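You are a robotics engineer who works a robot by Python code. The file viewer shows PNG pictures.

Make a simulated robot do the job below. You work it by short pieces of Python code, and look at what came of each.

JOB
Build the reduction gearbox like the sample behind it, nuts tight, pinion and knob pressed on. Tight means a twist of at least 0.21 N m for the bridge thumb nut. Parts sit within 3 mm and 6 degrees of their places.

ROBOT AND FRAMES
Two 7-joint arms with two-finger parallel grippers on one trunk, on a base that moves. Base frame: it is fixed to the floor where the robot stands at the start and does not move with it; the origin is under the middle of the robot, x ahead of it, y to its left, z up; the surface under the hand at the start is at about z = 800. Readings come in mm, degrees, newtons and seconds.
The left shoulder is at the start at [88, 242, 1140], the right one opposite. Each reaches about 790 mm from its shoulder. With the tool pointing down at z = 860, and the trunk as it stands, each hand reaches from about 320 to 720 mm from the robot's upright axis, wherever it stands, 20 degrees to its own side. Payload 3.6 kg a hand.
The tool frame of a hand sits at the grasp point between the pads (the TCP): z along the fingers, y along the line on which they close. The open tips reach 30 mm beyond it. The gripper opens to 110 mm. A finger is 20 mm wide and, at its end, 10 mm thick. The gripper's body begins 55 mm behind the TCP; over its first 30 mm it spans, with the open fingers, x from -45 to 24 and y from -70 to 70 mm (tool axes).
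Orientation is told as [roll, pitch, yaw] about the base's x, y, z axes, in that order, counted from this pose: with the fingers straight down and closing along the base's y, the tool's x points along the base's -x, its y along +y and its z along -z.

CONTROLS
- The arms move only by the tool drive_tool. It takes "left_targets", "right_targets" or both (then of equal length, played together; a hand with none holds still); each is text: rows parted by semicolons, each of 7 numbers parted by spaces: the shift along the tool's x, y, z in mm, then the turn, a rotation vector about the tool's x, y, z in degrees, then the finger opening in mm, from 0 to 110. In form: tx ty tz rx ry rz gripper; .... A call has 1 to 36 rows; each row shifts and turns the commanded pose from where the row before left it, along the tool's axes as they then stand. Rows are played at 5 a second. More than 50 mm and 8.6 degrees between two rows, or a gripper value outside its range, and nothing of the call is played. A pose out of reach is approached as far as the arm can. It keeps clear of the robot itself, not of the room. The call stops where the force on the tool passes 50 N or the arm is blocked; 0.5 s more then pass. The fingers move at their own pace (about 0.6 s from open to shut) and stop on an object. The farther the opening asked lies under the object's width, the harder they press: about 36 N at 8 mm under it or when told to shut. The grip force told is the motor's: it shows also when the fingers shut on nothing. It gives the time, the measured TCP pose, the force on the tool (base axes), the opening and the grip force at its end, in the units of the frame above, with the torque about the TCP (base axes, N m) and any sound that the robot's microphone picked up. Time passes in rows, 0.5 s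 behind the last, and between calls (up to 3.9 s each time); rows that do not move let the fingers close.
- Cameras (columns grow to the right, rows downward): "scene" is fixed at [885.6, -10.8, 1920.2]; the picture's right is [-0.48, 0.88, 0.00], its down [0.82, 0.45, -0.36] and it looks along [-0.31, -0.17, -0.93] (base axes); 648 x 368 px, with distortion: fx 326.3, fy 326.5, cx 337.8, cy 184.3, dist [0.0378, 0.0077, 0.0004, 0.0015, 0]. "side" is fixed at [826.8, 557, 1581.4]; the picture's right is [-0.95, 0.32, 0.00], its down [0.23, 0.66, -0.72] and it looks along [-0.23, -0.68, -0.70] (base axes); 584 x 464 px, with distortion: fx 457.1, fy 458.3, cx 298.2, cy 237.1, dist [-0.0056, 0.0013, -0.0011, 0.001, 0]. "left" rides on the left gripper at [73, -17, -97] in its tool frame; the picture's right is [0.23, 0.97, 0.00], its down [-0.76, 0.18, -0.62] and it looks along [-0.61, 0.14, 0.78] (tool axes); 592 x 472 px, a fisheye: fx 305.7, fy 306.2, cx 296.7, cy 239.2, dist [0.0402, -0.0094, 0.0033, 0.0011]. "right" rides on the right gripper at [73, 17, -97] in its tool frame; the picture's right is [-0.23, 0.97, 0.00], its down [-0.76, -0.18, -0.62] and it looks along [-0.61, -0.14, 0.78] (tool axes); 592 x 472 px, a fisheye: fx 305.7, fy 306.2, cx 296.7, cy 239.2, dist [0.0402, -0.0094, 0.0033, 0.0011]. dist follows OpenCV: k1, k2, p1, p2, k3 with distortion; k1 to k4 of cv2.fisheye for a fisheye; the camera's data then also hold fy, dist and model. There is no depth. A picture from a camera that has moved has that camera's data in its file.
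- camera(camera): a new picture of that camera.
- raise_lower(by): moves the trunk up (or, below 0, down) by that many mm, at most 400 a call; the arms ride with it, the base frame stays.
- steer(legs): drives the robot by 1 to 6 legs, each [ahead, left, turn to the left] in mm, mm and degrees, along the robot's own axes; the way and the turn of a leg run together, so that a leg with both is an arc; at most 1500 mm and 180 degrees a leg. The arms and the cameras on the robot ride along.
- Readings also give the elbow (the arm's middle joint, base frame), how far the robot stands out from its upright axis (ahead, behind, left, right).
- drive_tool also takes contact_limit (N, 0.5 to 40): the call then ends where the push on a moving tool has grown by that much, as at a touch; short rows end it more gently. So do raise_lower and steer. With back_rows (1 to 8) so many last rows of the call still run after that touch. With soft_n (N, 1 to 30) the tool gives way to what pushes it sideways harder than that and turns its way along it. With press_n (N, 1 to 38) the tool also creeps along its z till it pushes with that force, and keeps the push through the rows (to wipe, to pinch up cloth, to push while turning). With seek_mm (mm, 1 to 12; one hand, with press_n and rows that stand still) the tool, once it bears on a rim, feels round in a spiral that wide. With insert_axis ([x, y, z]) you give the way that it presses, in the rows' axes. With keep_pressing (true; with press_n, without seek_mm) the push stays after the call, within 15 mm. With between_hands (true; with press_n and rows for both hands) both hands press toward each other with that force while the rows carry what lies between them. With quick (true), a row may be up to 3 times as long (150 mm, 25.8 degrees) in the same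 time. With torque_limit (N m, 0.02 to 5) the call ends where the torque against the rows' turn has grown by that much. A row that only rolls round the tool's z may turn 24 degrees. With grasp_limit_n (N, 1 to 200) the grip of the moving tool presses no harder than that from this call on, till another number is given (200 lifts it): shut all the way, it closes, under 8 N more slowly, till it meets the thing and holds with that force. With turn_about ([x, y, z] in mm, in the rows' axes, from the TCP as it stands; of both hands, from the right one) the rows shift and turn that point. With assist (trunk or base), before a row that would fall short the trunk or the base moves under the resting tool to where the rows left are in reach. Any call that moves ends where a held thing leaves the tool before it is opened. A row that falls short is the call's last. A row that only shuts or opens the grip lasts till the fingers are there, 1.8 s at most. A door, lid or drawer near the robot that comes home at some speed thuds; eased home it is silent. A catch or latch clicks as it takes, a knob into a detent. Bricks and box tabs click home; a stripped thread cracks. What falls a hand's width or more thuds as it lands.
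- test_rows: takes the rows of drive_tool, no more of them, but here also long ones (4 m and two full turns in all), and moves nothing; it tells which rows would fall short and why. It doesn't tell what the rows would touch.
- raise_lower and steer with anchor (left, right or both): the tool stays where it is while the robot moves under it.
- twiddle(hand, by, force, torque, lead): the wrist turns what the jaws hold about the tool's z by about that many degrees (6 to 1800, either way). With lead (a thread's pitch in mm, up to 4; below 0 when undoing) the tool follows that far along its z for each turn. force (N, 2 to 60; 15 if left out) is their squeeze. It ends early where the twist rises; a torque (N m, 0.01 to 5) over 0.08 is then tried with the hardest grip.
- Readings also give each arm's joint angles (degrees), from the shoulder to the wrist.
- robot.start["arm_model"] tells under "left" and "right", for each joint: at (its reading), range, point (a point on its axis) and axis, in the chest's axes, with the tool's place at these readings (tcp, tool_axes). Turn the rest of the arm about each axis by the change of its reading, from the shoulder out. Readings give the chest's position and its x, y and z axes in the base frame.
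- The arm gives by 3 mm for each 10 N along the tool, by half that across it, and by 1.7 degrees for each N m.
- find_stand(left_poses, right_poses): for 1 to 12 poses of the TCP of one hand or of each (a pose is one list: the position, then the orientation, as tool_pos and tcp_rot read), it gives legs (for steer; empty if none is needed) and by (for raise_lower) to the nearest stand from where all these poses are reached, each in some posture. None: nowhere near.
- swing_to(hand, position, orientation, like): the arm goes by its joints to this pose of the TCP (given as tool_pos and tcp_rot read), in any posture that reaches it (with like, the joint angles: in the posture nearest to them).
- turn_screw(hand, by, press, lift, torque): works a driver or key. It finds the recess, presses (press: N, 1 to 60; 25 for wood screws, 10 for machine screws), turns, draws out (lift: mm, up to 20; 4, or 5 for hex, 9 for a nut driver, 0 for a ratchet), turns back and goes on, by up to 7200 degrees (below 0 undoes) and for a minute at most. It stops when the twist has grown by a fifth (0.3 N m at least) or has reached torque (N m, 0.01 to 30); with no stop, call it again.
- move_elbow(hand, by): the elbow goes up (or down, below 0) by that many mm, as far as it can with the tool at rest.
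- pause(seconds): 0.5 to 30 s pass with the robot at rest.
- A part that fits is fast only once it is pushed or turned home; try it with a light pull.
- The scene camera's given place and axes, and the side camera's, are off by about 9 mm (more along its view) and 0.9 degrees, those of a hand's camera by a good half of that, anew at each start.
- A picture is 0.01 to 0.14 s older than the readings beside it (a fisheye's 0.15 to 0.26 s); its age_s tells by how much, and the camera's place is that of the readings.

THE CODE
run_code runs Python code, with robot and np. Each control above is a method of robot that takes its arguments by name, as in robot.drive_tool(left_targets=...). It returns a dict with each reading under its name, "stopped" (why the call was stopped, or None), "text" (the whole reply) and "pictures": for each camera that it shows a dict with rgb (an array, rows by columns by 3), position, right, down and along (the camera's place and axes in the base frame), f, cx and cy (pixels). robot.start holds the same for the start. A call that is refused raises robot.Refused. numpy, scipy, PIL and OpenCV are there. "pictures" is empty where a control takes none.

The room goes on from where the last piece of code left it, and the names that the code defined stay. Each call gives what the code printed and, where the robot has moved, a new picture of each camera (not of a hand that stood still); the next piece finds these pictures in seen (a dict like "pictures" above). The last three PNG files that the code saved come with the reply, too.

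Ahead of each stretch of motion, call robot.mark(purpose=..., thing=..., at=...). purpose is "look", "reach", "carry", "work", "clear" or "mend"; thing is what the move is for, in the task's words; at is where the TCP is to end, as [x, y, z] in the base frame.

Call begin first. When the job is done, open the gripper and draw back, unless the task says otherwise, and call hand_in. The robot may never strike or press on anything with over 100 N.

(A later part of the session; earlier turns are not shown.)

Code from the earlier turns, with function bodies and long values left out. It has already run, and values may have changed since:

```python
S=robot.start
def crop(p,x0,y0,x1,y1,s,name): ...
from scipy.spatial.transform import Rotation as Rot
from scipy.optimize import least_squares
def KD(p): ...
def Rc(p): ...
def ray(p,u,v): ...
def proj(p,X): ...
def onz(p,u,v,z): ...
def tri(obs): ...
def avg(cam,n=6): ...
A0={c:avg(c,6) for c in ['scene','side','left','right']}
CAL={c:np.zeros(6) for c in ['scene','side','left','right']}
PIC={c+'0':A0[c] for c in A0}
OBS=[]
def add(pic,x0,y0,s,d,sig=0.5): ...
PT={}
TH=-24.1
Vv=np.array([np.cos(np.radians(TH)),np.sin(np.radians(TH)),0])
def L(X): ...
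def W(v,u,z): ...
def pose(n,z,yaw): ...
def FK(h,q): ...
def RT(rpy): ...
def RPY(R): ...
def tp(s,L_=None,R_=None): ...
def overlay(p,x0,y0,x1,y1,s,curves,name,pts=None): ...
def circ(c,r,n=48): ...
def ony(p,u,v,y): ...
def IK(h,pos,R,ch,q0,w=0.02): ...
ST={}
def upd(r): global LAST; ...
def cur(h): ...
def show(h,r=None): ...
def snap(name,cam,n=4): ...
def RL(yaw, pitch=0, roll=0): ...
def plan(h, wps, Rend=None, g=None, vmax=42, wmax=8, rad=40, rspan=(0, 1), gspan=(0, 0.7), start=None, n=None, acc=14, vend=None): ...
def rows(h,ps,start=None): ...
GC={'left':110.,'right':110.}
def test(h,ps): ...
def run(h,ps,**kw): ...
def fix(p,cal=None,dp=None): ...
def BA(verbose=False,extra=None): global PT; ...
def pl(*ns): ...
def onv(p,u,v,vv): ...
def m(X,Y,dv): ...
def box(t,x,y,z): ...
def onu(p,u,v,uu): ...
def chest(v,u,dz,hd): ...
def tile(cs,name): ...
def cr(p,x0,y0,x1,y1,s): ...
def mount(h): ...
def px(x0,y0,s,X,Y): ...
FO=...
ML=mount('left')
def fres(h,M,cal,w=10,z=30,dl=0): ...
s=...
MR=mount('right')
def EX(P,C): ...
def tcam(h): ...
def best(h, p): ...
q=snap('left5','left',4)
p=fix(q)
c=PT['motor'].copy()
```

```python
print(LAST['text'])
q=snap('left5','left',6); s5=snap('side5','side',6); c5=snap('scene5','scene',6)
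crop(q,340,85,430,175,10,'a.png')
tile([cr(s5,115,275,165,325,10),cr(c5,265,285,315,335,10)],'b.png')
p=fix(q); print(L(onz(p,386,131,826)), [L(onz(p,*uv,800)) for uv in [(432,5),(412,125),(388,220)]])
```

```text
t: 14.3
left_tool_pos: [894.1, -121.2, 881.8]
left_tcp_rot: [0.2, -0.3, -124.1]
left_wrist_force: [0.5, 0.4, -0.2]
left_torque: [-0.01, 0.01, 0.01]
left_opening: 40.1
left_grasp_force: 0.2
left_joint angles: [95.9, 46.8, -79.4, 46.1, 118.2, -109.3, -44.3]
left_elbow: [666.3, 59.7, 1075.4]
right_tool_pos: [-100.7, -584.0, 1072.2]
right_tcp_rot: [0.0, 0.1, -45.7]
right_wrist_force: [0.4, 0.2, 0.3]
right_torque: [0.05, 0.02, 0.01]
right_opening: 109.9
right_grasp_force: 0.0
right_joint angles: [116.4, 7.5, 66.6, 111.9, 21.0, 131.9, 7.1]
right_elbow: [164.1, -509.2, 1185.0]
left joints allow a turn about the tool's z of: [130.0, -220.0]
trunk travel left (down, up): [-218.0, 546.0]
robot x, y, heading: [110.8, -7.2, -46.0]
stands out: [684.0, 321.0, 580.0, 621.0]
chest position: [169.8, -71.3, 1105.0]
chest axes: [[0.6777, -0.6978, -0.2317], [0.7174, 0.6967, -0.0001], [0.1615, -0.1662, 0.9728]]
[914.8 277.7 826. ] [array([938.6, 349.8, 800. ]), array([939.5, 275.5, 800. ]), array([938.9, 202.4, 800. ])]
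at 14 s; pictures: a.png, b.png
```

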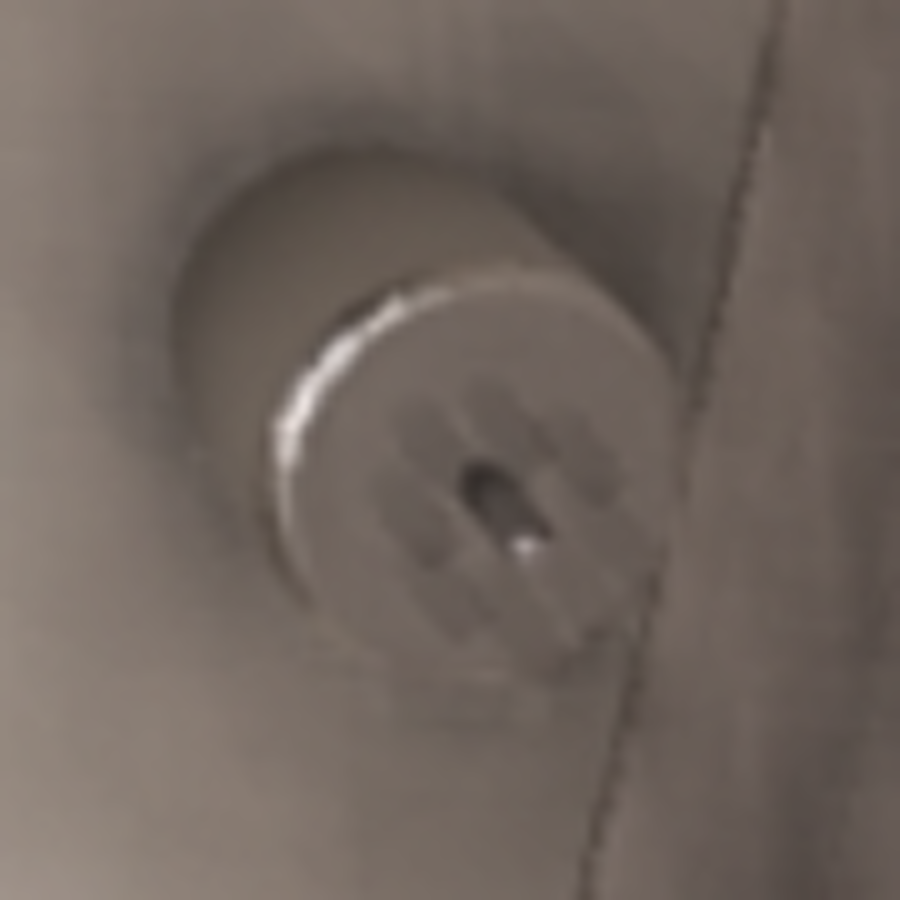

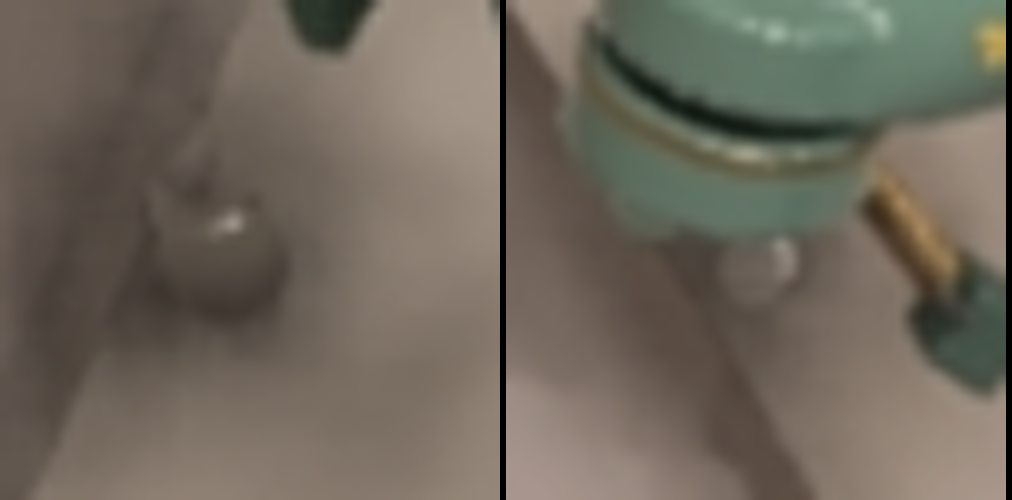

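```python
p=fix(q)
def fitcirc(p,pts,z,r=None):
    P=np.array([onz(p,u,v,z) for u,v in pts])[:,:2]
    f=lambda x:np.linalg.norm(P-x[:2],axis=1)-(x[2] if r is None else r)
    s=least_squares(f,np.r_[P.mean(0),10.]); return np.r_[s.x[:2],z],(s.x[2] if r is None else r),np.abs(s.fun).max()
top=[px(340,85,10,*a) for a in [(276,450),(310,360),(400,290),(500,268),(600,295),(670,370),(290,560),(340,645)]]
bot=[px(340,85,10,*a) for a in [(170,330),(190,240),(260,170),(360,145),(450,160),(185,400)]]
for z in [824,826,828]:
    c,r_,e=fitcirc(p,top,z); print(z,L(c),round(r_,2),round(e,2))
c,r_,e=fitcirc(p,bot,800); print(L(c),r_,e)
c,r_,e=fitcirc(p,bot,800,10.8); print(L(c),r_,e)
ch=chest(104,38.7,-38,-46)
def tipTCP(tip,R,x=0): return L(W(*tip)-R@np.array([x,0,30.]))
for pit,yw in [(15,-20),(20,-20),(20,-35)]:
    R=Rot.from_rotvec(np.radians(-pit)*RL(yw)[:,1]).as_matrix()@RL(yw); t=tipTCP((915,278,818),R)
    print(pit,yw,t,L(R[:,2]).round(2).tolist(),IK('left',W(*t),R,ch,ST['left_joint angles']),'cam',L(W(*t)+R@[73,-17,-97]),'box',L(W(*t)+R@[-45,15,-55]),L(W(*t)+R@[-24,56,-55]))
R=Rot.from_rotvec(np.radians(-20)*RL(-90)[:,1]).as_matrix()@RL(-90); t=tipTCP((491,164,829),R)
for hd in [-23.7,-35,-46]: print(IK('left',W(*t),R,chest(104,38.7,-38,hd),[95,40,-90,100,110,-100,20]))
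```

```text
824 [916.8 276.3 824. ] 11.94 0.36
826 [916.1 276.9 826. ] 11.79 0.36
828 [915.4 277.6 828. ] 11.64 0.36
[914.9 277.7 800. ] 11.516287254564238 0.2615058886981494
[914.2 278.3 800. ] 10.8 0.6186144023738844
15 -20 [907.7 280.7 847. ] [0.24, -0.09, -0.97] (array([ 92.3,  49.5, -82.5,  43.1, 110.6, -82. ,  18.4]), np.float64(0.013809822579265775), array([ 577.6,  344.5, 1062. ])) cam [812.  297.4 921.8] box [940.3 284.8 911.8] [935.3 330.2 906.3]
20 -20 [905.4 281.5 846.2] [0.32, -0.12, -0.94] (array([ 90. ,  54.7, -81. ,  52.4, 106.4, -75.2,  20.2]), np.float64(0.01615071276488273), array([ 564.7,  370.6, 1058.5])) cam [803.9 300.3 912.4] box [932.5 287.6 913.3] [928.  332.9 906.1]
20 -35 [906.6 283.9 846.2] [0.28, -0.2, -0.94] (array([ 89.6,  52.9, -78.8,  45.6, 113.6, -77.6,  -1.1]), np.float64(0.01130166628729083), array([ 568.6,  362.4, 1056.4])) cam [813.5 328.3 912.4] box [934.4 282.7 913.3] [941.8 327.6 906.1]
(array([ 85.6,  53.3, -84.6, 132.7, 104.7, -84.2,  12. ]), np.float64(0.005765575734017597), array([ 405.3,  515.7, 1039.8]))
(array([ 86.4,  72.6, -88.3, 142.7, 100.4, -77.4,  12.5]), np.float64(0.009274625569942862), array([ 420.8,  518.4, 1066.7]))
(array([ 76.9,  91.7, -83.1, 144. , 102.2, -69.4,   1.4]), np.float64(26.299031368921117), array([ 425.5,  507.2, 1095.5]))
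at 14 s; pictures: none, as the robot has not moved
```

```python
def RP(yaw,pit): return Rot.from_rotvec(np.radians(-pit)*RL(yaw)[:,1]).as_matrix()@RL(yaw)
HULL=np.array([[x,y,z] for x in(-24,24) for y in(-57,57) for z in(-55,-110)]+[[-45,y,z] for y in(-17,17) for z in(-55,-100)])
def maxv(ps): return max(max(((p+HULL@R.T)@Vv).max(),(p+R@[0,0,-190])@Vv+57) for p,R,g in ps)
Rm=RP(-20,18); tg=tipTCP((915,277.7,821.5),Rm)
pre=tg+[0,0,28]
ps=plan('left',[(880,270,887),pre],Rm,g=40,rad=15,rspan=(0,0.7))
print(maxv(ps)); test('left',ps)
robot.mark(purpose='reach',thing='motor',at=W(*tg).tolist())
if maxv(ps)<943:
    run('left',ps); q=snap('left6','left',4); p=fix(q)
    overlay(p,220,120,380,280,6,[(circ(W(915,277.7,829),11.5),(255,0,0)),(circ(W(915,277.7,800),11.5),(255,255,0))],'a.png')
```

```text
936.3484939091331
14 rows: every row is in reach
left t 17.5 L [904.65, 279.45, 879.3] rot [0.0, -17.8, -19.9] F [1.1, -0.0, -1.3] T [0.01, 0.0, -0.03] open 40.1 gf 0.1 q [96.0, 54.0, -84.0, 52.0, 110.0, -83.0, 23.0] stop None
  >> ["left joints allow a turn about the tool's z of: [190.0, -150.0]"]
at 17 s; pictures: scene, left, side, a.png
```

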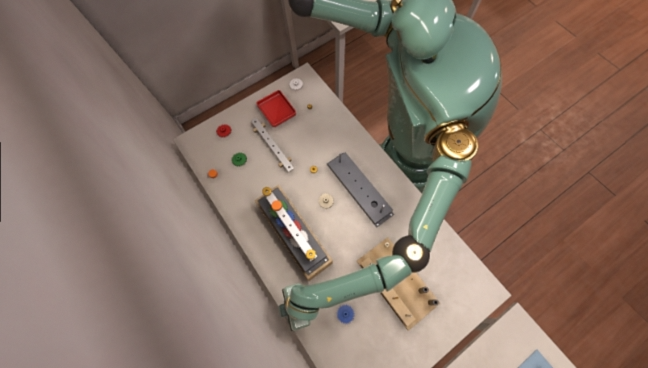

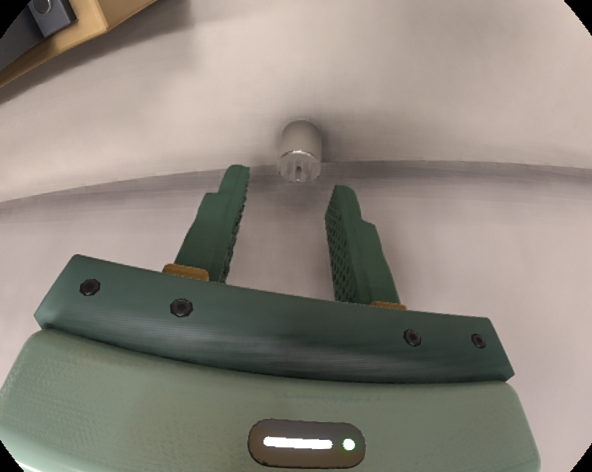

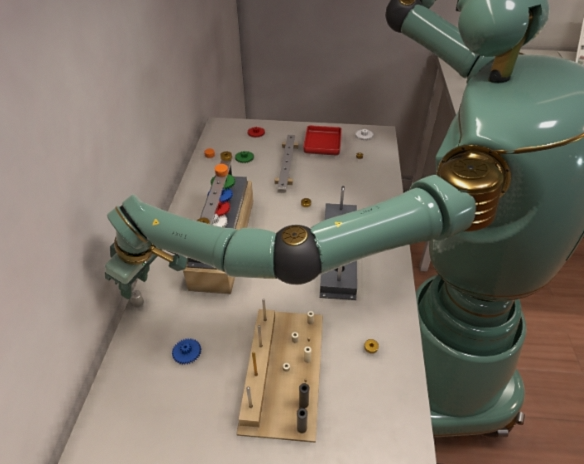

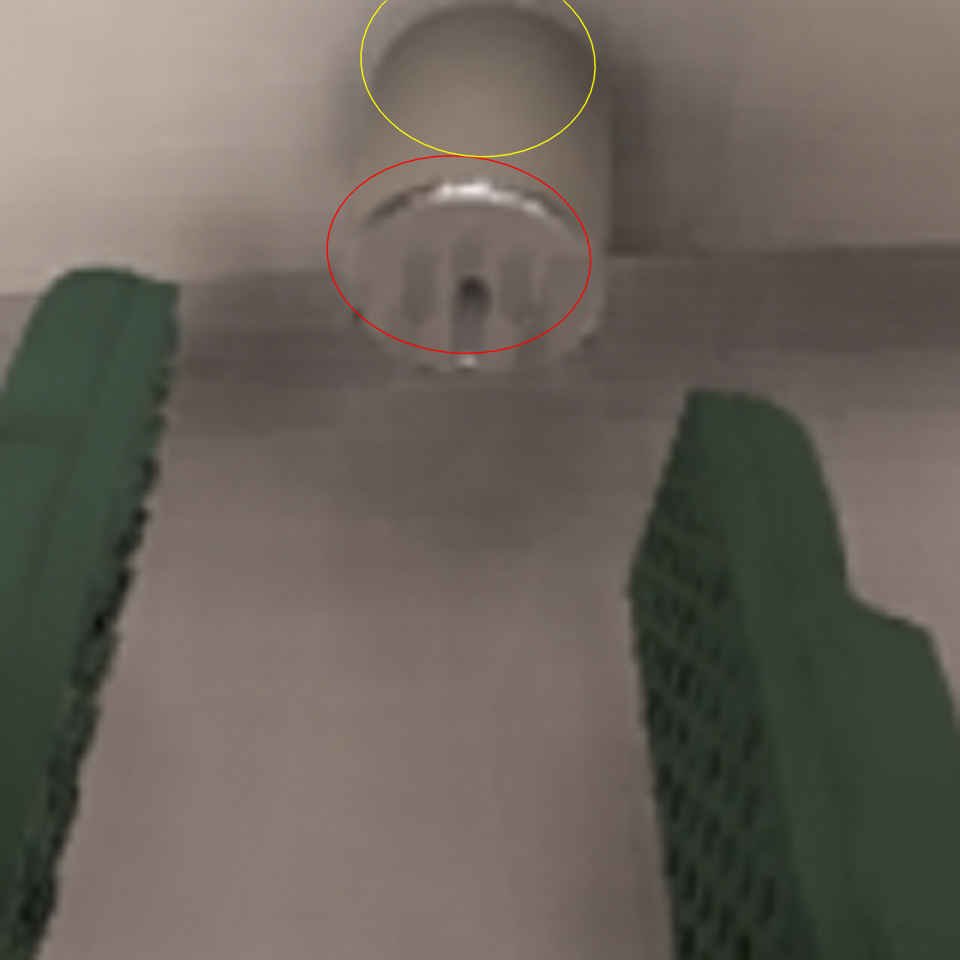

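```python
p5,p6=fix(PIC['left5']),fix(PIC['left6'])
for a,b in [((482,480),(472,290)),((527,545),(467,361))]:
    X,e=tri([(p5,*px(340,85,10,*a)),(p6,*px(220,120,6,*b))]); print(L(X),e)
print(L(best('left',PIC['left6'])[0]),L(best('left',PIC['left5'])[0]))
bot=[px(220,120,6,*a) for a in [(375,70),(410,25),(480,3),(550,20),(600,65)]]
for z in [800,802,804]:
    c,r_,e=fitcirc(p6,bot,z,11.5); print(L(c),r_,e, [L(onz(p6,*uv,z))[0].round(1) for uv in [(380,161),(200,172)]])
s6=snap('side6','side',6)
tile([cr(s5,115,275,165,325,10),cr(s6,115,275,165,325,10)],'b.png')
```

```text
[912.8 279.8 835.5] [array([0. , 0.3]), array([ 0.3, -0.1])]
[912.6 279.7 844.3] [array([-0., -0.]), array([-0.,  0.])]
[905.9 278.9 878.5] [865.1 253.3 881.8]
[919.2 278.3 800. ] 11.5 0.29053586259355946 [np.float64(941.6), np.float64(941.6)]
[917.9 278.6 802. ] 11.5 0.1983556154199544 [np.float64(939.8), np.float64(939.8)]
[916.6 278.9 804. ] 11.5 0.13528313827922211 [np.float64(938.1), np.float64(938.1)]
at 17 s; pictures: b.png
```

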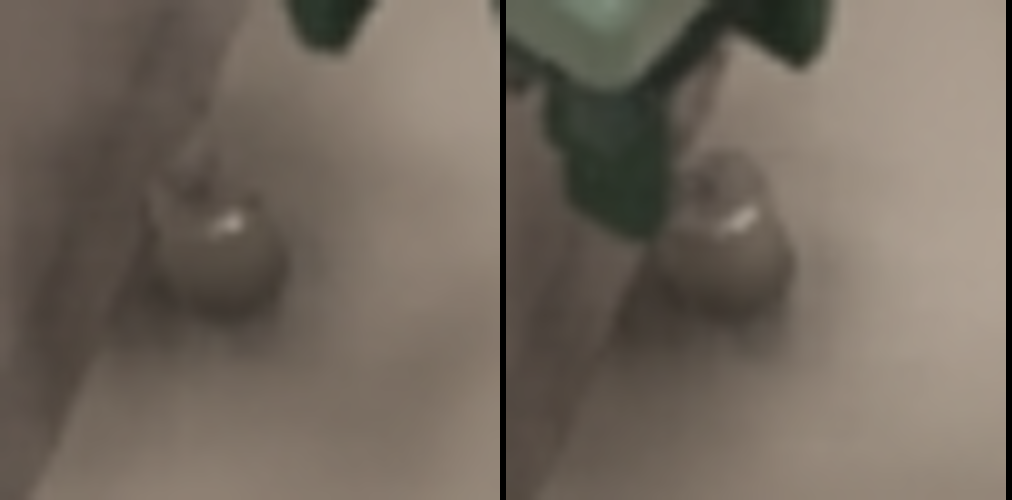

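```python
tile([cr(PIC['left4'],210,160,350,270,5),cr(PIC['left5'],30,160,230,280,4)],'a.png')
tile([cr(PIC['left6'],0,0,170,100,5),cr(A0['side'],178,250,248,300,8)],'b.png')
tile([cr(PIC['left2'],380,60,460,190,6),cr(PIC['left5'],0,40,40,150,6),cr(PIC['left4'],140,80,190,130,6)],'c.png')
```

```text
at 17 s; pictures: a.png, b.png, c.png
```

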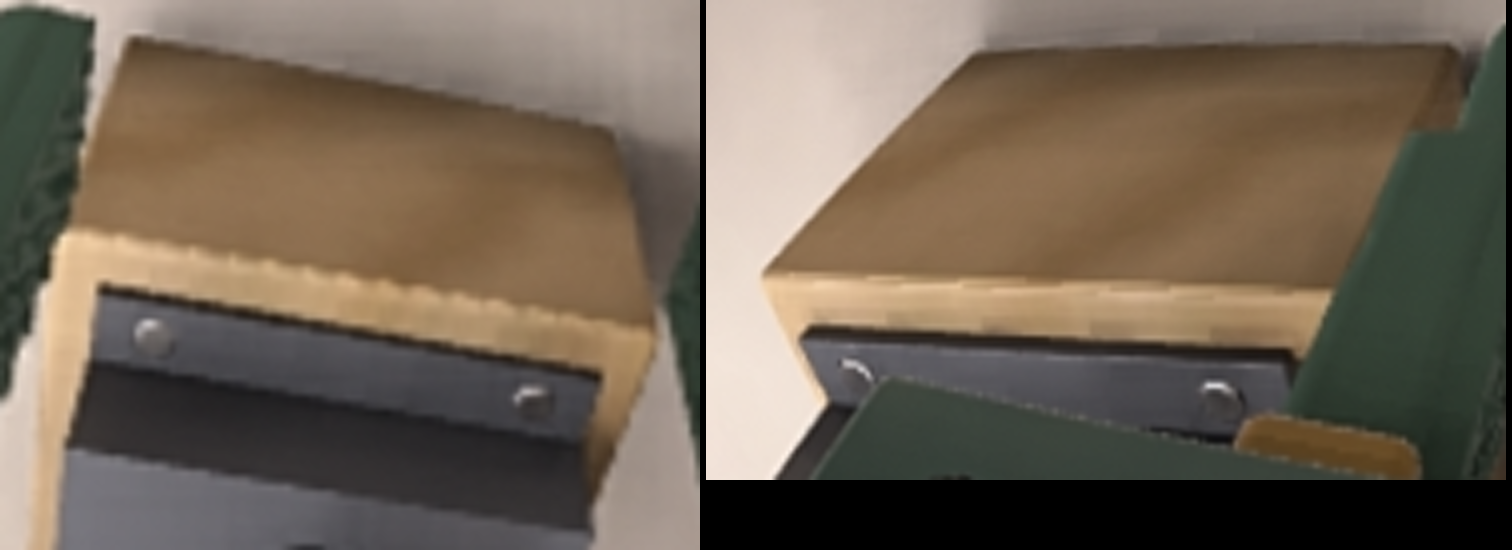

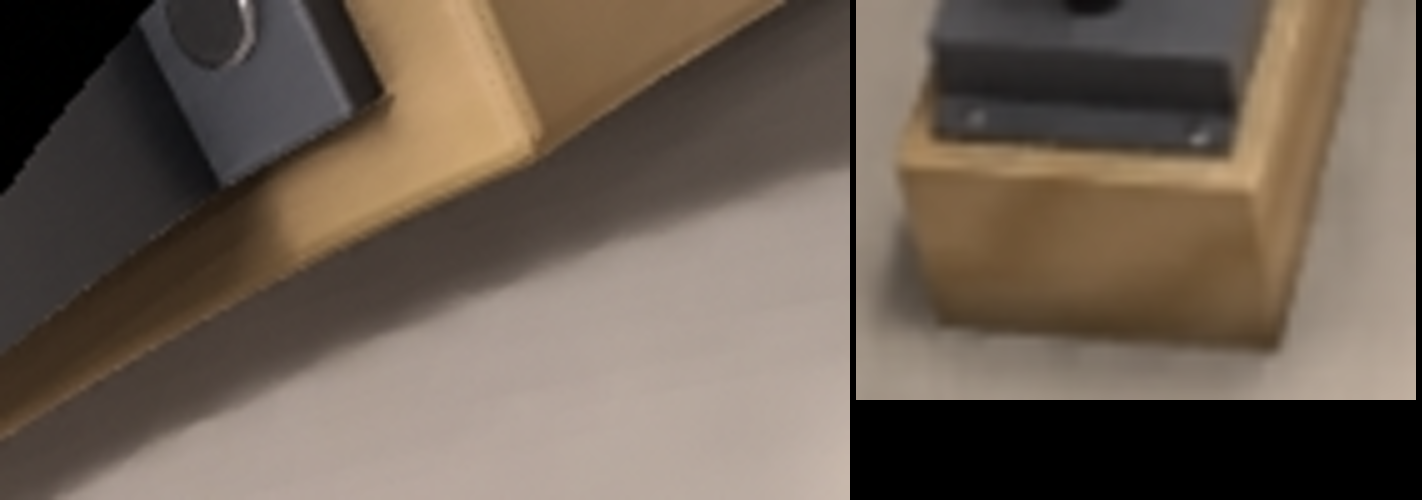

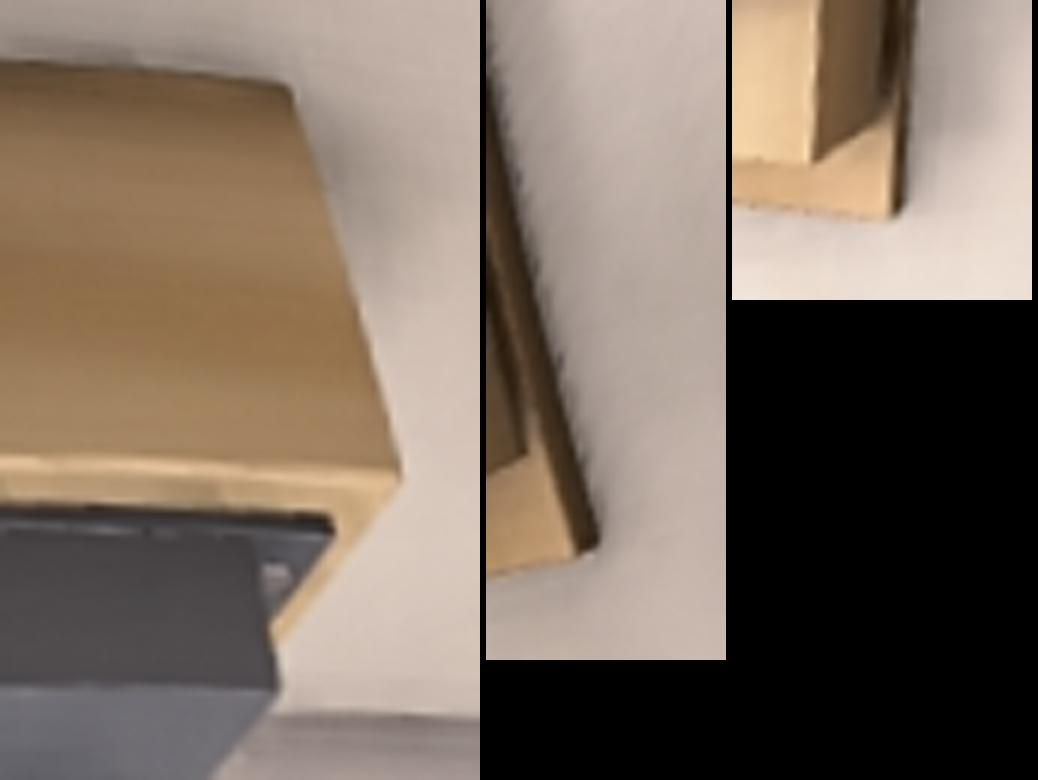

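```python
add('left4',210,160,5,dict(Rb_n=(129,36),Rb_f=(612,131),Rt_n=(60,236),Rt_f=(657,333),Sc_n=(154,339),Sc_f=(533,402),Sp_n=(69,448)),sig=.7)
add('left5',30,160,4,dict(Rb_n=(977-706,54),Rb_f=(1452-706,44),Rt_n=(762-706,275),Sc_n=(854-706,376),Sc_f=(1220-706,401)),sig=.7)
add('left6',0,0,5,dict(Rt_f=(538,152),Sc_f=(208,20)),sig=1.5)
add('side0',178,250,8,dict(Rb_n=(1281-856,349),Rb_f=(941-856,321),Rt_n=(1254-856,185),Rt_f=(899-856,163)),sig=.7)
add('left2',380,60,6,dict(Rb_n=(292,87),Rt_n=(404,474),Sp_n=(280,688)),sig=.7)
add('left5',0,40,6,dict(Rk=(600-486,543),Rk2=(526-486,455)),sig=.7)
add('left4',140,80,6,dict(Rk=(903-732,210),Rk2=(893-732,112)),sig=.7)
add('left5',340,85,10,dict(mb=(482,480),mt=(527,545))); add('left6',220,120,6,dict(mb=(472,290),mt=(467,361)))
OBS[:]=[o for o in OBS if o[1]!='Rk2']
BA(True,EX); pl('mb','mt','Rb_n','Rb_f','Rt_n','Rt_f','Rk','hm','h1','h4','Sp_n')
```

```text
scene [11.64, -1.03, 12.32, -0.2, 0.25, -0.67]
side [-0.03, -2.09, -4.45, -0.22, 0.35, 0.24]
left [3.81, 2.5, -0.19, 0.12, -0.13, 0.36]
right [-2.01, -1.1, 2.87, 0.23, -0.22, -0.2]
left0 [-0.59, -0.18, 0.05, 0.08, -0.07, 0.05]
right0 [0.01, -0.06, -0.08, 0.01, -0.01, -0.01]
left1 [0.46, 0.45, -0.16, -0.05, 0.1, 0.01]
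left2 [-0.02, 0.01, -0.59, 0.04, -0.0, -0.01]
left4 [1.6, -0.42, 0.6, -0.06, 0.06, -0.03]
left5 [0.23, -0.22, -0.03, 0.0, 0.0, 0.01]
left6 [-2.26, 0.4, 0.24, 0.03, -0.01, -0.0]
resid [('side0', 'S1', [-0.0, -1.1]), ('left4', 'Rt_n', [-0.2, -1.0]), ('left6', 'Sc_f', [-2.8, -1.9])]
mb [914.6, 278.3, 831.1]; mt [914.4, 278.4, 840.3]; Rb_n [725.2, 237.7, 802.0]; Rb_f [817.6, 238.6, 804.1]; Rt_n [724.8, 237.2, 868.4]; Rt_f [819.4, 235.4, 864.8]; Rk [657.6, 278.4, 801.1]; hm [491.9, 163.5, 824.1]; h1 [492.0, 127.7, 824.1]; h4 [491.5, 19.6, 824.2]; Sp_n [732.6, 218.0, 894.6];
at 17 s; pictures: none, as the robot has not moved
```

```python
def toolof(p):
    M=tcam(p['cam']); R=Rc(p)@Rc(M).T; return p['position']-R@M['position'],R
EST={}
def cur(h):
    return EST[h] if h in EST else (np.array(ST[h+'_tool_pos'],float),RT(ST[h+'_tcp_rot']))
def rd(h): return np.array(ST[h+'_tool_pos'],float),RT(ST[h+'_tcp_rot'])
def show(h,r=None):
    p,R=rd(h); rp=np.array(ST[h+'_tcp_rot'])
    print(h,'t',ST['t'],'L',np.round(L(p),1).tolist(),'est',np.round(L(cur(h)[0]),1).tolist(),'rot',np.round(rp-[0,0,TH],1).tolist(),'F',np.round(L(ST[h+'_wrist_force']),1).tolist(),'T',np.round(L(ST[h+'_torque']),2).tolist(),'open',ST[h+'_opening'],'gf',ST[h+'_grasp_force'],'q',np.round(ST[h+'_joint angles']).astype(int).tolist(),'stop',ST.get('stopped'))
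def extra(r):
    e=[l for l in r['text'].split('\n') if not l.startswith(('t:','left_','right_','trunk travel','robot x','stands out','chest','left joints','right joints'))]
    if e: print('  >>',e)
def run(h,ps,**kw):
    assert len(ps)<=36,len(ps)
    r=upd(robot.drive_tool(**{h+'_targets':rows(h,ps)},**kw)); GC[h]=float(ps[-1][2])
    if r['stopped'] or any(k in kw for k in('press_n','seek_mm','soft_n','assist')): EST.pop(h,None)
    else: EST[h]=(ps[-1][0].copy(),ps[-1][1].copy())
    show(h); extra(r); return r
def snap(name,cam,n=4):
    q=avg(cam,n); q['cam']=cam; q['name']=name; PIC[name]=q
    if cam in('left','right'):
        q['tcp']=rd(cam); q['open']=ST[cam+'_opening']; q['est']=cur(cam)
        q['raw']=(q['position'].copy(),Rc(q))
    return q
def hold(ps,g,n=1): return [(ps[-1][0],ps[-1][1],g)]*n
EST['left']=toolof(fix(PIC['left6'])); print(L(EST['left'][0]))
mo=L(PT['mb']); tg=tipTCP((mo[0],mo[1],mo[2]-8),Rm,x=-0.5)
ps=plan('left',[tg],Rm,vmax=12,acc=6)
run('left',ps+hold(ps,0,1))
q=snap('left7','left',4); crop(q,220,120,380,280,6,'a.png')
```

```text
[904.9 277.9 878. ]
left t 19.2 L [906.3, 282.3, 852.8] est [905.5, 281.7, 851.5] rot [-0.1, -18.2, -20.0] F [0.0, -1.0, 1.4] T [0.01, 0.0, 0.01] open 22.3 gf 35.9 q [93, 54, -83, 50, 109, -78, 20] stop None
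at 19 s; pictures: scene, left, side, a.png
```

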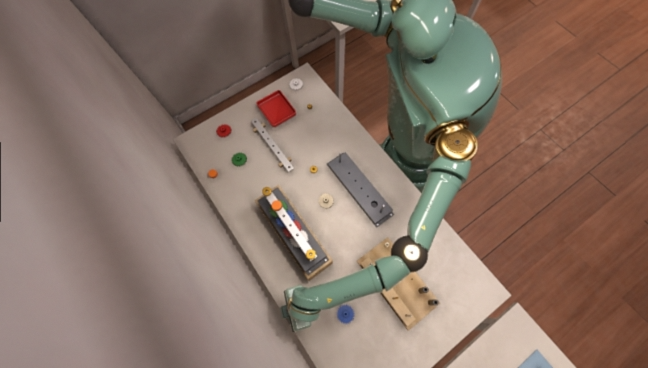

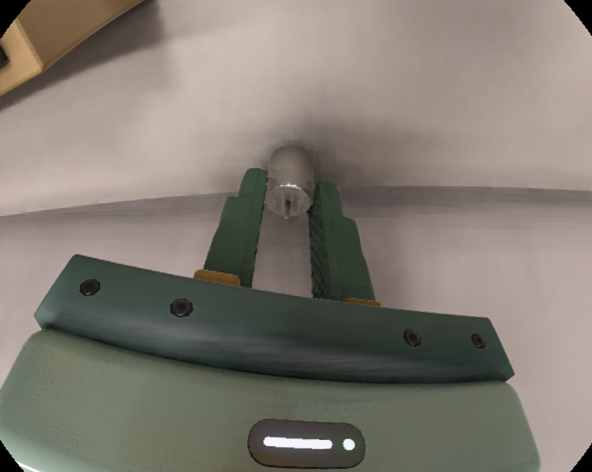

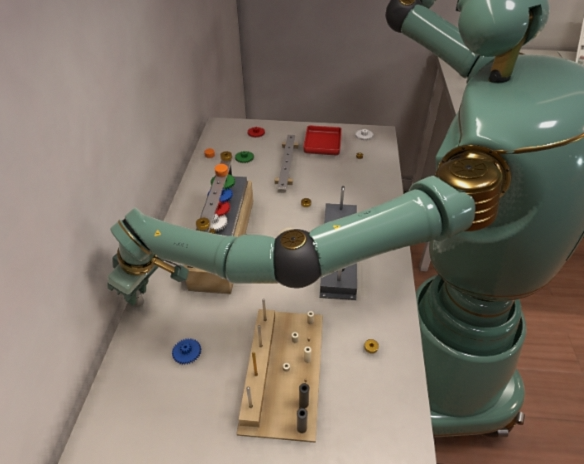

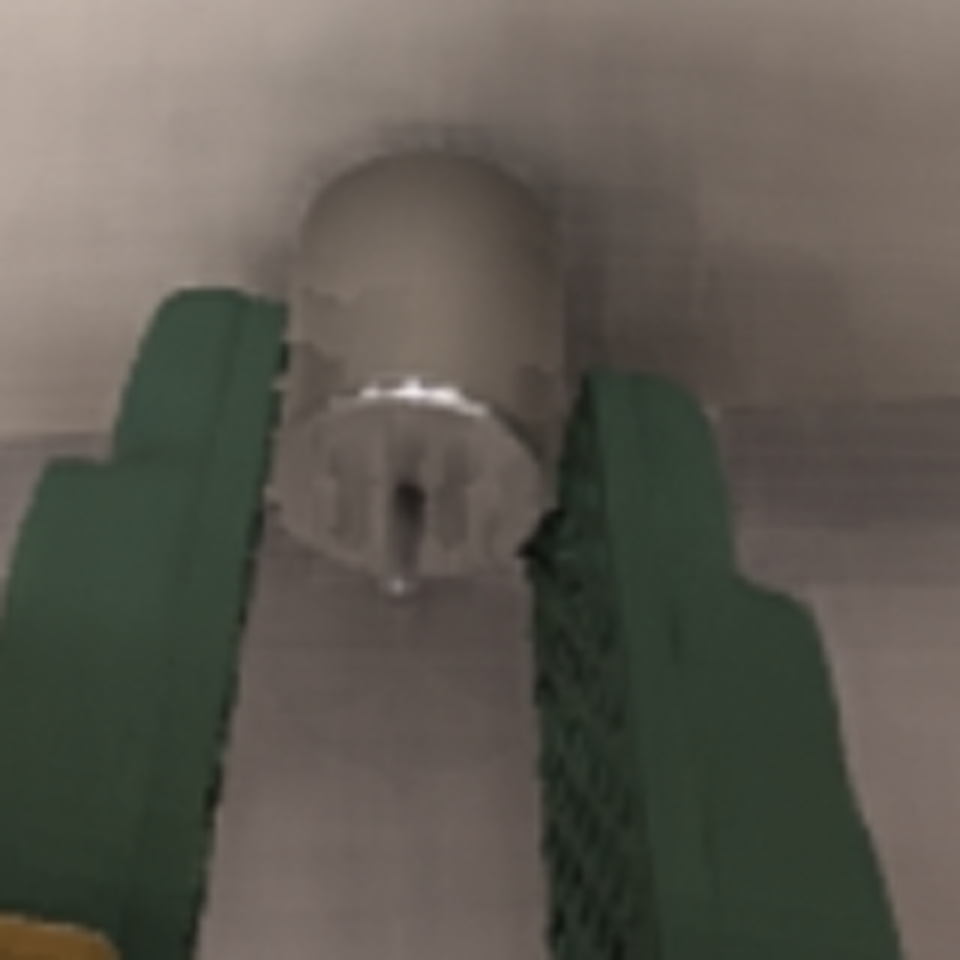

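```python
def pic_est(p,t):
    # picture with its camera placed by the tool pose t
    M=tcam(p['cam']); q=dict(p); q['position']=t[0]+t[1]@M['position']; R=t[1]@Rc(M); q['right'],q['down'],q['along']=R.T; return q
t=cur('left'); p=pic_est(PIC['left7'],t)
mtop=onz(p,*px(220,120,6,410,490),831); print(L(mtop))
bot=[px(220,120,6,*a) for a in [(305,210),(350,170),(425,150),(500,168),(545,210)]]
print(L(fitcirc(p,bot,801,11.3)[0]))
HELD=t[1].T@(mtop-t[0]); print(HELD)
Rp=RP(-90,18)
robot.mark(purpose='carry',thing='motor',at=tipTCP((492,163.5,828),Rp).tolist() and W(*tipTCP((492,163.5,828),Rp)).tolist())
ps=plan('left',[(900,283,905),(780,300,968),(640,240,965)],Rp,rad=50,rspan=(0.12,0.9)); print(maxv(ps)); test('left',ps)
run('left',ps)
r=upd(robot.steer(legs=[[0,0,22]],anchor='left')); EST.clear(); show('left'); print(r['robot x, y, heading'],r['stopped'])
q=snap('left8','left',4)
```

```text
[911.7 279.2 831. ]
[913.7 278.  801. ]
[-0.1 -0.2 21.6]
934.6740122097285
14 rows: every row is in reach
left t 22.4 L [640.0, 244.2, 964.0] est [640.0, 240.0, 965.0] rot [0.0, -18.0, -90.1] F [0.2, -0.4, -0.6] T [-0.02, 0.02, -0.01] open 22.3 gf 35.8 q [97, 90, -75, 118, 137, -101, -9] stop None
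left t 26.1 L [640.2, 244.9, 964.2] est [640.2, 244.9, 964.2] rot [0.0, -18.0, -89.9] F [-0.5, 0.6, 0.5] T [0.0, -0.01, 0.0] open 22.3 gf 35.8 q [103, 50, -81, 99, 135, -103, -8] stop None
[108.6, -11.9, -23.9] None
at 26 s; pictures: scene, right, left, side
```

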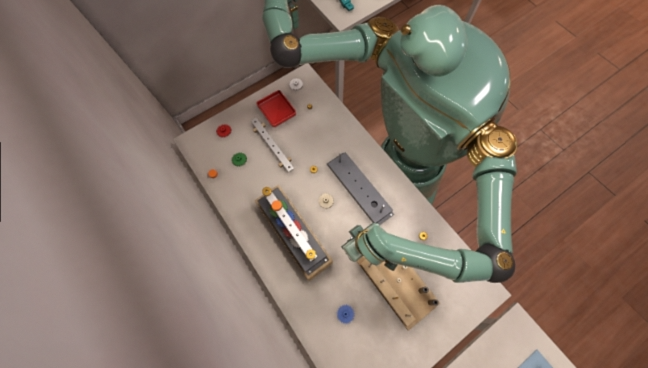

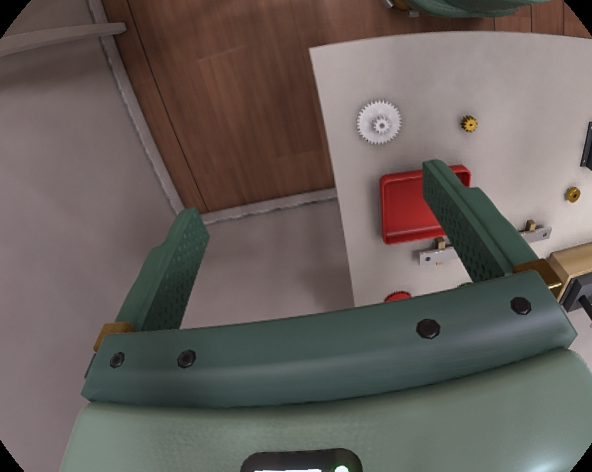

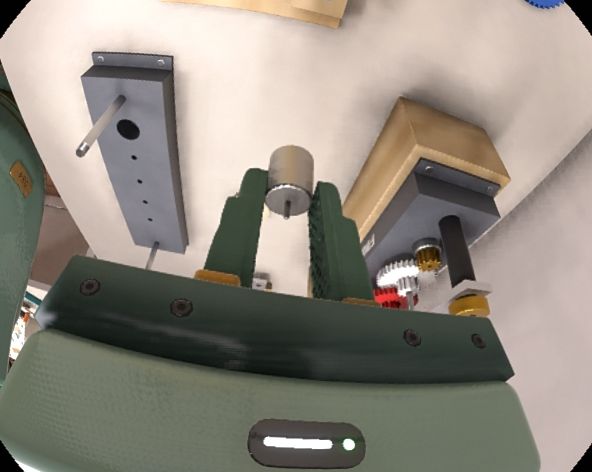

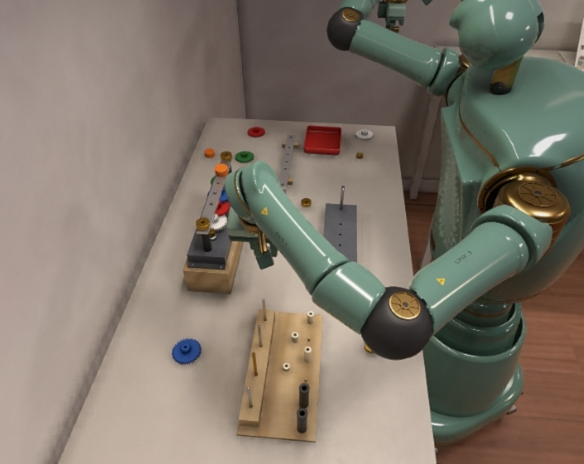

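```python
q=snap('left8','left',8)
crop(q,255,135,330,225,12,'a.png')
crop(q,65,40,200,270,5,'b.png')
tile([cr(PIC['left4'],0,135,90,200,7),cr(PIC['left1'],360,55,405,125,7),cr(PIC['left1'],172,15,217,90,7)],'c.png')
```

```text
at 26 s; pictures: a.png, b.png, c.png
```

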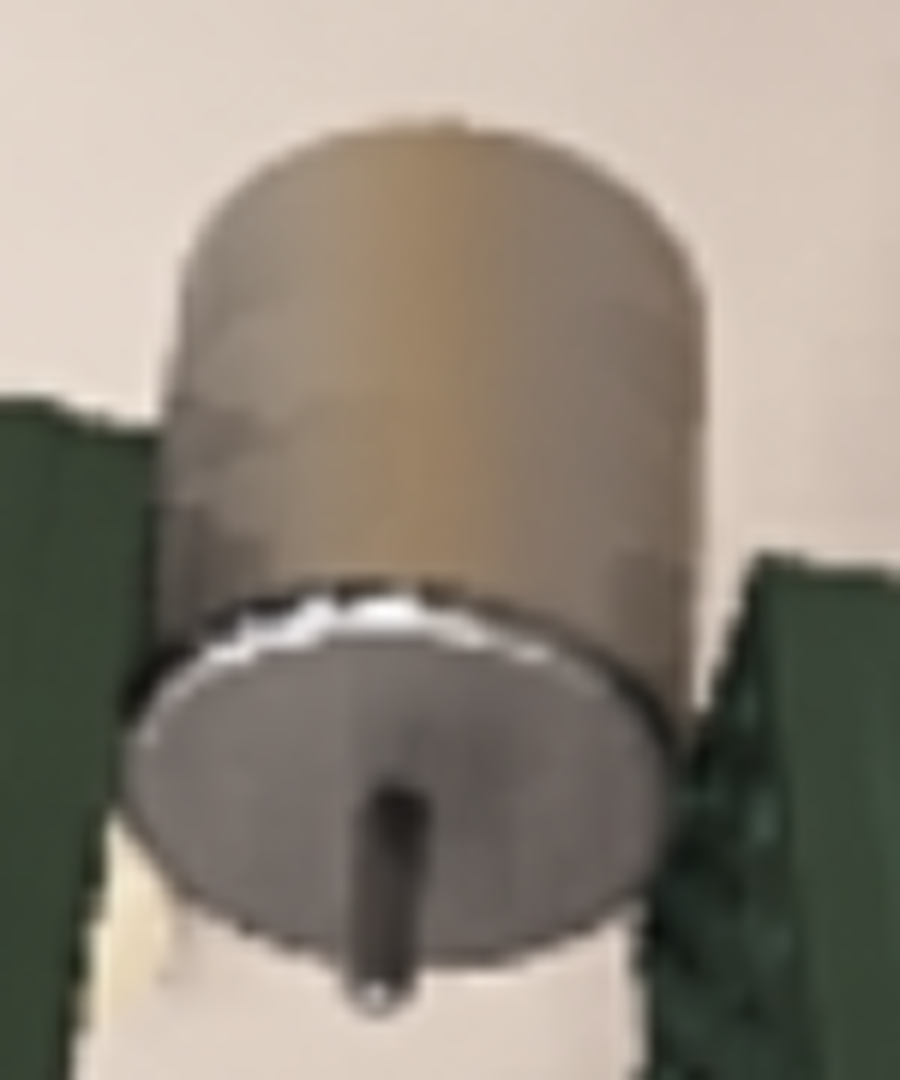

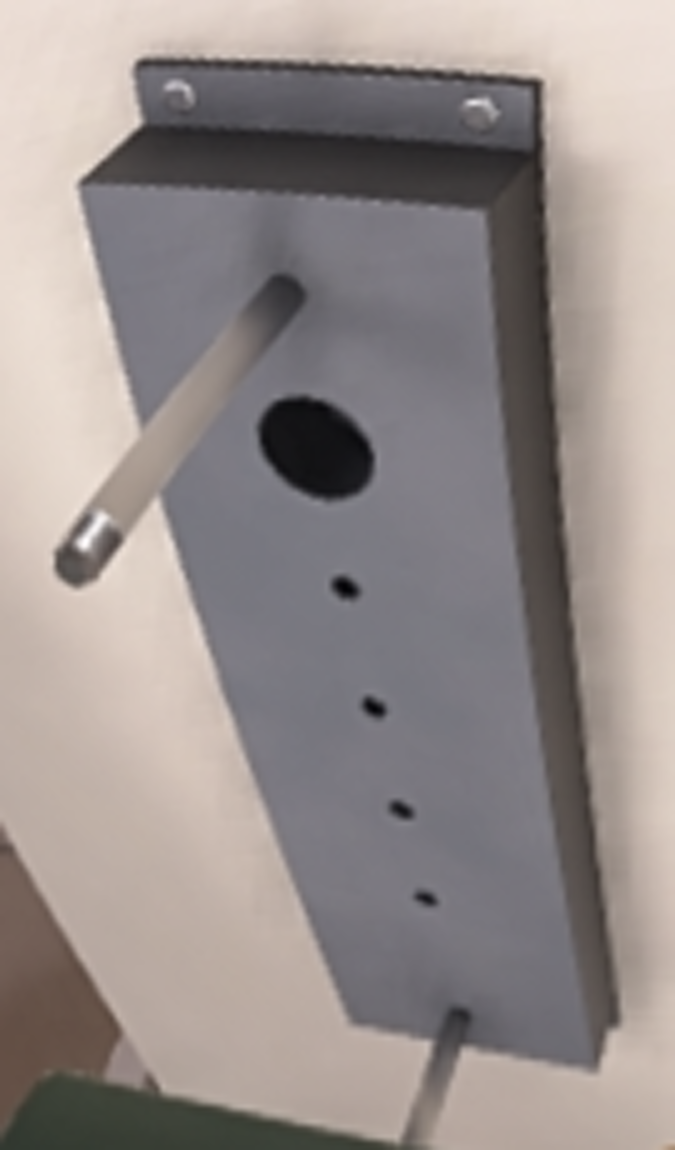

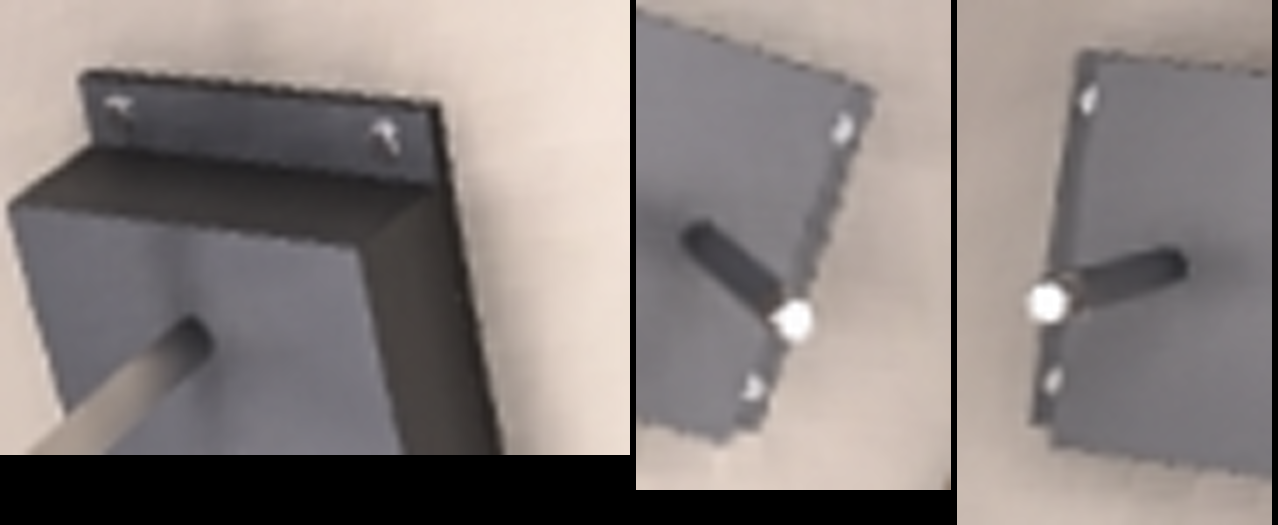

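```python
for n,p in PIC.items():
    if p['cam'] in('left','right') and 'raw' not in p: p['raw']=(p['position'].copy(),Rc(p))
def blend(p):
    M=ML if p['cam']=='left' else MR; t=p['tcp']
    p['position']=(p['raw'][0]+t[0]+t[1]@M['position'])/2
    R=Rot.from_matrix([p['raw'][1],t[1]@Rc(M)]).mean().as_matrix(); p['right'],p['down'],p['along']=R.T
print([ (n,np.round(p['tcp'][1].T@(p['raw'][0]-p['tcp'][0]),1).tolist()) for n,p in PIC.items() if 'raw' in p])
ML=mount('left'); print(ML['position'])
for n,p in PIC.items():
    if 'raw' in p: blend(p)
_snap=snap
def snap(name,cam,n=4):
    q=_snap(name,cam,n)
    if 'raw' in q: blend(q)
    return q
add('left8',65,40,5,dict(cAn=(81,184),cAf=(488,210),cBn=(350,1022),cBf=(596,1070),sAt=(76,567)),sig=.6)
add('left8',65,40,5,dict(hm=(316,447),h1=(345,587),h2=(374,707),h3=(401,810),h4=(426,899)),sig=.3)
add('left4',0,135,7,dict(cAn=(10,206),cAf=(358,246)),sig=.6)
add('left1',360,55,7,dict(cAf=(88,444)),sig=.6); add('left1',172,15,7,dict(cBf=(94,444)),sig=.6)
add('left0',0,30,3,dict(cAf=(675,445),cBf=(251,193)),sig=.7)
add('side0',140,110,4,dict(cAf=(722,705),cAn=(867,711),cBf=(743,374),cBn=(867,381)),sig=.7)
def EX(P,C):
    r=[fres('left',ML,C['left'],9.3,30,0.2).ravel()/.4]
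    if FO['right']: r.append(fres('right',MR,C['right'],9.3,30,0.2).ravel()/.4)
    hs=[P[n] for n in['h1','h2','h3','h4','hm','cAn','cAf','cBn','cBf']]
    r.append(np.array([h[2]-hs[0][2] for h in hs[1:]])/np.array([.1]*4+[.4]*4))
    return np.concatenate(r)
BA(True,EX); pl('hm','h1','h2','h3','h4','sAt','sBt','cAn','cAf','cBn','cBf','Rb_n')
tc=tcam('left')
def ring(c,ax,r,n=90):
    ax=np.array(ax,float)/np.linalg.norm(ax); a=np.cross(ax,[0,1,0]); a/=np.linalg.norm(a); b=np.cross(ax,a); t=np.linspace(0,2*np.pi,n+1)
    return np.array(c)+r*(np.outer(np.cos(t),a)+np.outer(np.sin(t),b))
def dcurve(uv,pts):
    a,b=uv[:-1],uv[1:]; o=[]
    for p in np.array(pts):
        t=np.clip(((p-a)*(b-a)).sum(1)/((b-a)**2).sum(1),0,1); o.append(np.linalg.norm(a+t[:,None]*(b-a)-p,axis=1).min())
    return np.array(o)
f=lambda L_:[px(255,135,12,*a) for a in L_]
top=f([(128,770),(180,895),(280,950),(460,970),(580,940),(672,820),(600,685),(380,625),(220,665)]); bot=f([(183,290),(220,205),(300,148),(420,123),(550,148),(650,210),(703,300)])
def rs(x):
    c=x[:3]; ax=np.array([np.sin(np.radians(x[3])),0,np.cos(np.radians(x[3]))])
    return np.r_[dcurve(proj(tc,ring(c,ax,x[4]-.5)),top)/.4,dcurve(proj(tc,ring(c+ax*x[5],ax,x[4])),bot)/.4,(proj(tc,c-ax*9.3)[0]-px(255,135,12,378,990))/.7,c[1]/.3,(c[2]-22.5)/1.5,(x[3]-18)/1.5,(x[4]-11.4)/.3,(x[5]-28)/2]
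s=least_squares(rs,[0,0,22,18,11.4,28]); print(np.round(s.x,2).tolist(),np.round(s.fun,1))
p=fix(PIC['left8']); print(fitcirc(p,[px(65,40,5,*a) for a in [(259,428),(300,396),(350,415),(375,465),(335,499),(280,478)]],L(PT['hm'])[2]))
```

```text
[('left0', [72.5, -16.3, -98.2]), ('right0', [72.5, 16.8, -97.1]), ('left1', [73.9, -16.7, -97.4]), ('right1', [72.3, 16.5, -98.2]), ('left2', [73.4, -17.1, -96.5]), ('left3', [72.9, -15.7, -97.2]), ('left4', [73.3, -18.0, -96.4]), ('left5', [70.7, -17.6, -97.1]), ('left6', [71.1, -17.1, -94.9]), ('left7', [73.1, -15.4, -96.4]), ('left8', [72.9, -16.4, -97.5])]
[ 72.6 -16.7 -96.8]
scene [11.23, -1.36, 12.49, -0.23, 0.29, -0.71]
side [0.1, -3.16, -4.59, -0.29, 0.36, 0.21]
left [3.58, 2.21, -0.75, 0.12, -0.07, 0.33]
right [-2.01, -1.23, 3.37, 0.27, -0.19, -0.18]
left0 [-0.37, -0.19, 0.38, 0.03, -0.08, 0.01]
right0 [0.01, -0.06, -0.09, 0.01, -0.01, -0.01]
left1 [0.27, 0.52, -0.28, -0.02, 0.1, 0.02]
left2 [0.0, -0.01, -0.68, 0.05, -0.0, -0.01]
left4 [1.28, -0.33, 0.38, -0.04, 0.06, -0.02]
left5 [-0.05, -0.59, 0.28, -0.02, -0.0, -0.01]
left6 [-1.04, 0.43, 0.12, 0.03, -0.01, 0.0]
left8 [0.11, 0.18, -0.17, 0.01, 0.02, 0.02]
resid [('side0', 'S1', [-0.0, -1.2]), ('left4', 'Rt_n', [-0.2, -1.2]), ('left6', 'Sc_f', [-1.8, -1.5])]
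hm [491.7, 163.7, 824.1]; h1 [491.6, 127.8, 824.2]; h2 [491.4, 91.8, 824.2]; h3 [491.4, 56.0, 824.2]; h4 [491.3, 19.9, 824.2]; sAt [491.9, 198.6, 896.2]; sBt [491.6, -36.5, 894.1]; cAn [453.1, 217.9, 824.2]; cAf [531.6, 218.0, 823.9]; cBn [451.6, -54.2, 824.1]; cBf [530.4, -55.2, 824.1]; Rb_n [725.0, 238.1, 801.8]; 
[-1.73, -0.17, 23.6, 19.27, 11.27, 27.87] [ 1.6  0.1  0.2  0.8  0.2  0.5  1.7  0.8  2.8  2.5  1.8  0.9  0.2  0.8  0.8  0.5 -0.7  1.1 -0.6  0.7  0.8 -0.4 -0.1]
(array([515.5, -51.7, 824.1]), np.float64(12.383838890881762), np.float64(0.31429120799222154))
at 26 s; pictures: none, as the robot has not moved
```

```python
EST['left']=toolof(fix(PIC['left8']))
MB=np.array([7.2,-0.17,50.0]); hm=L(PT['hm'])
Rp=RP(-90,18.5)
def at(pt,R,held): return L(W(*pt)-R@np.array(held))
tg=at(hm+[0,0,7],Rp,MB); print(tg)
ps=plan('left',[(545,tg[1],925),tg],Rp,rad=50,vmax=35,acc=9)
run('left',ps)
q=snap('left9','left',6); crop(q,200,20,400,260,5,'a.png')
```

```text
[491.9 172.7 880.8]
left t 28.5 L [491.3, 170.1, 880.4] est [491.9, 172.7, 880.8] rot [-0.2, -18.3, -89.7] F [0.2, -0.1, -0.6] T [-0.01, -0.03, 0.01] open 22.3 gf 36.2 q [93, 53, -86, 134, 111, -87, 16] stop None
at 28 s; pictures: scene, left, side, a.png
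```

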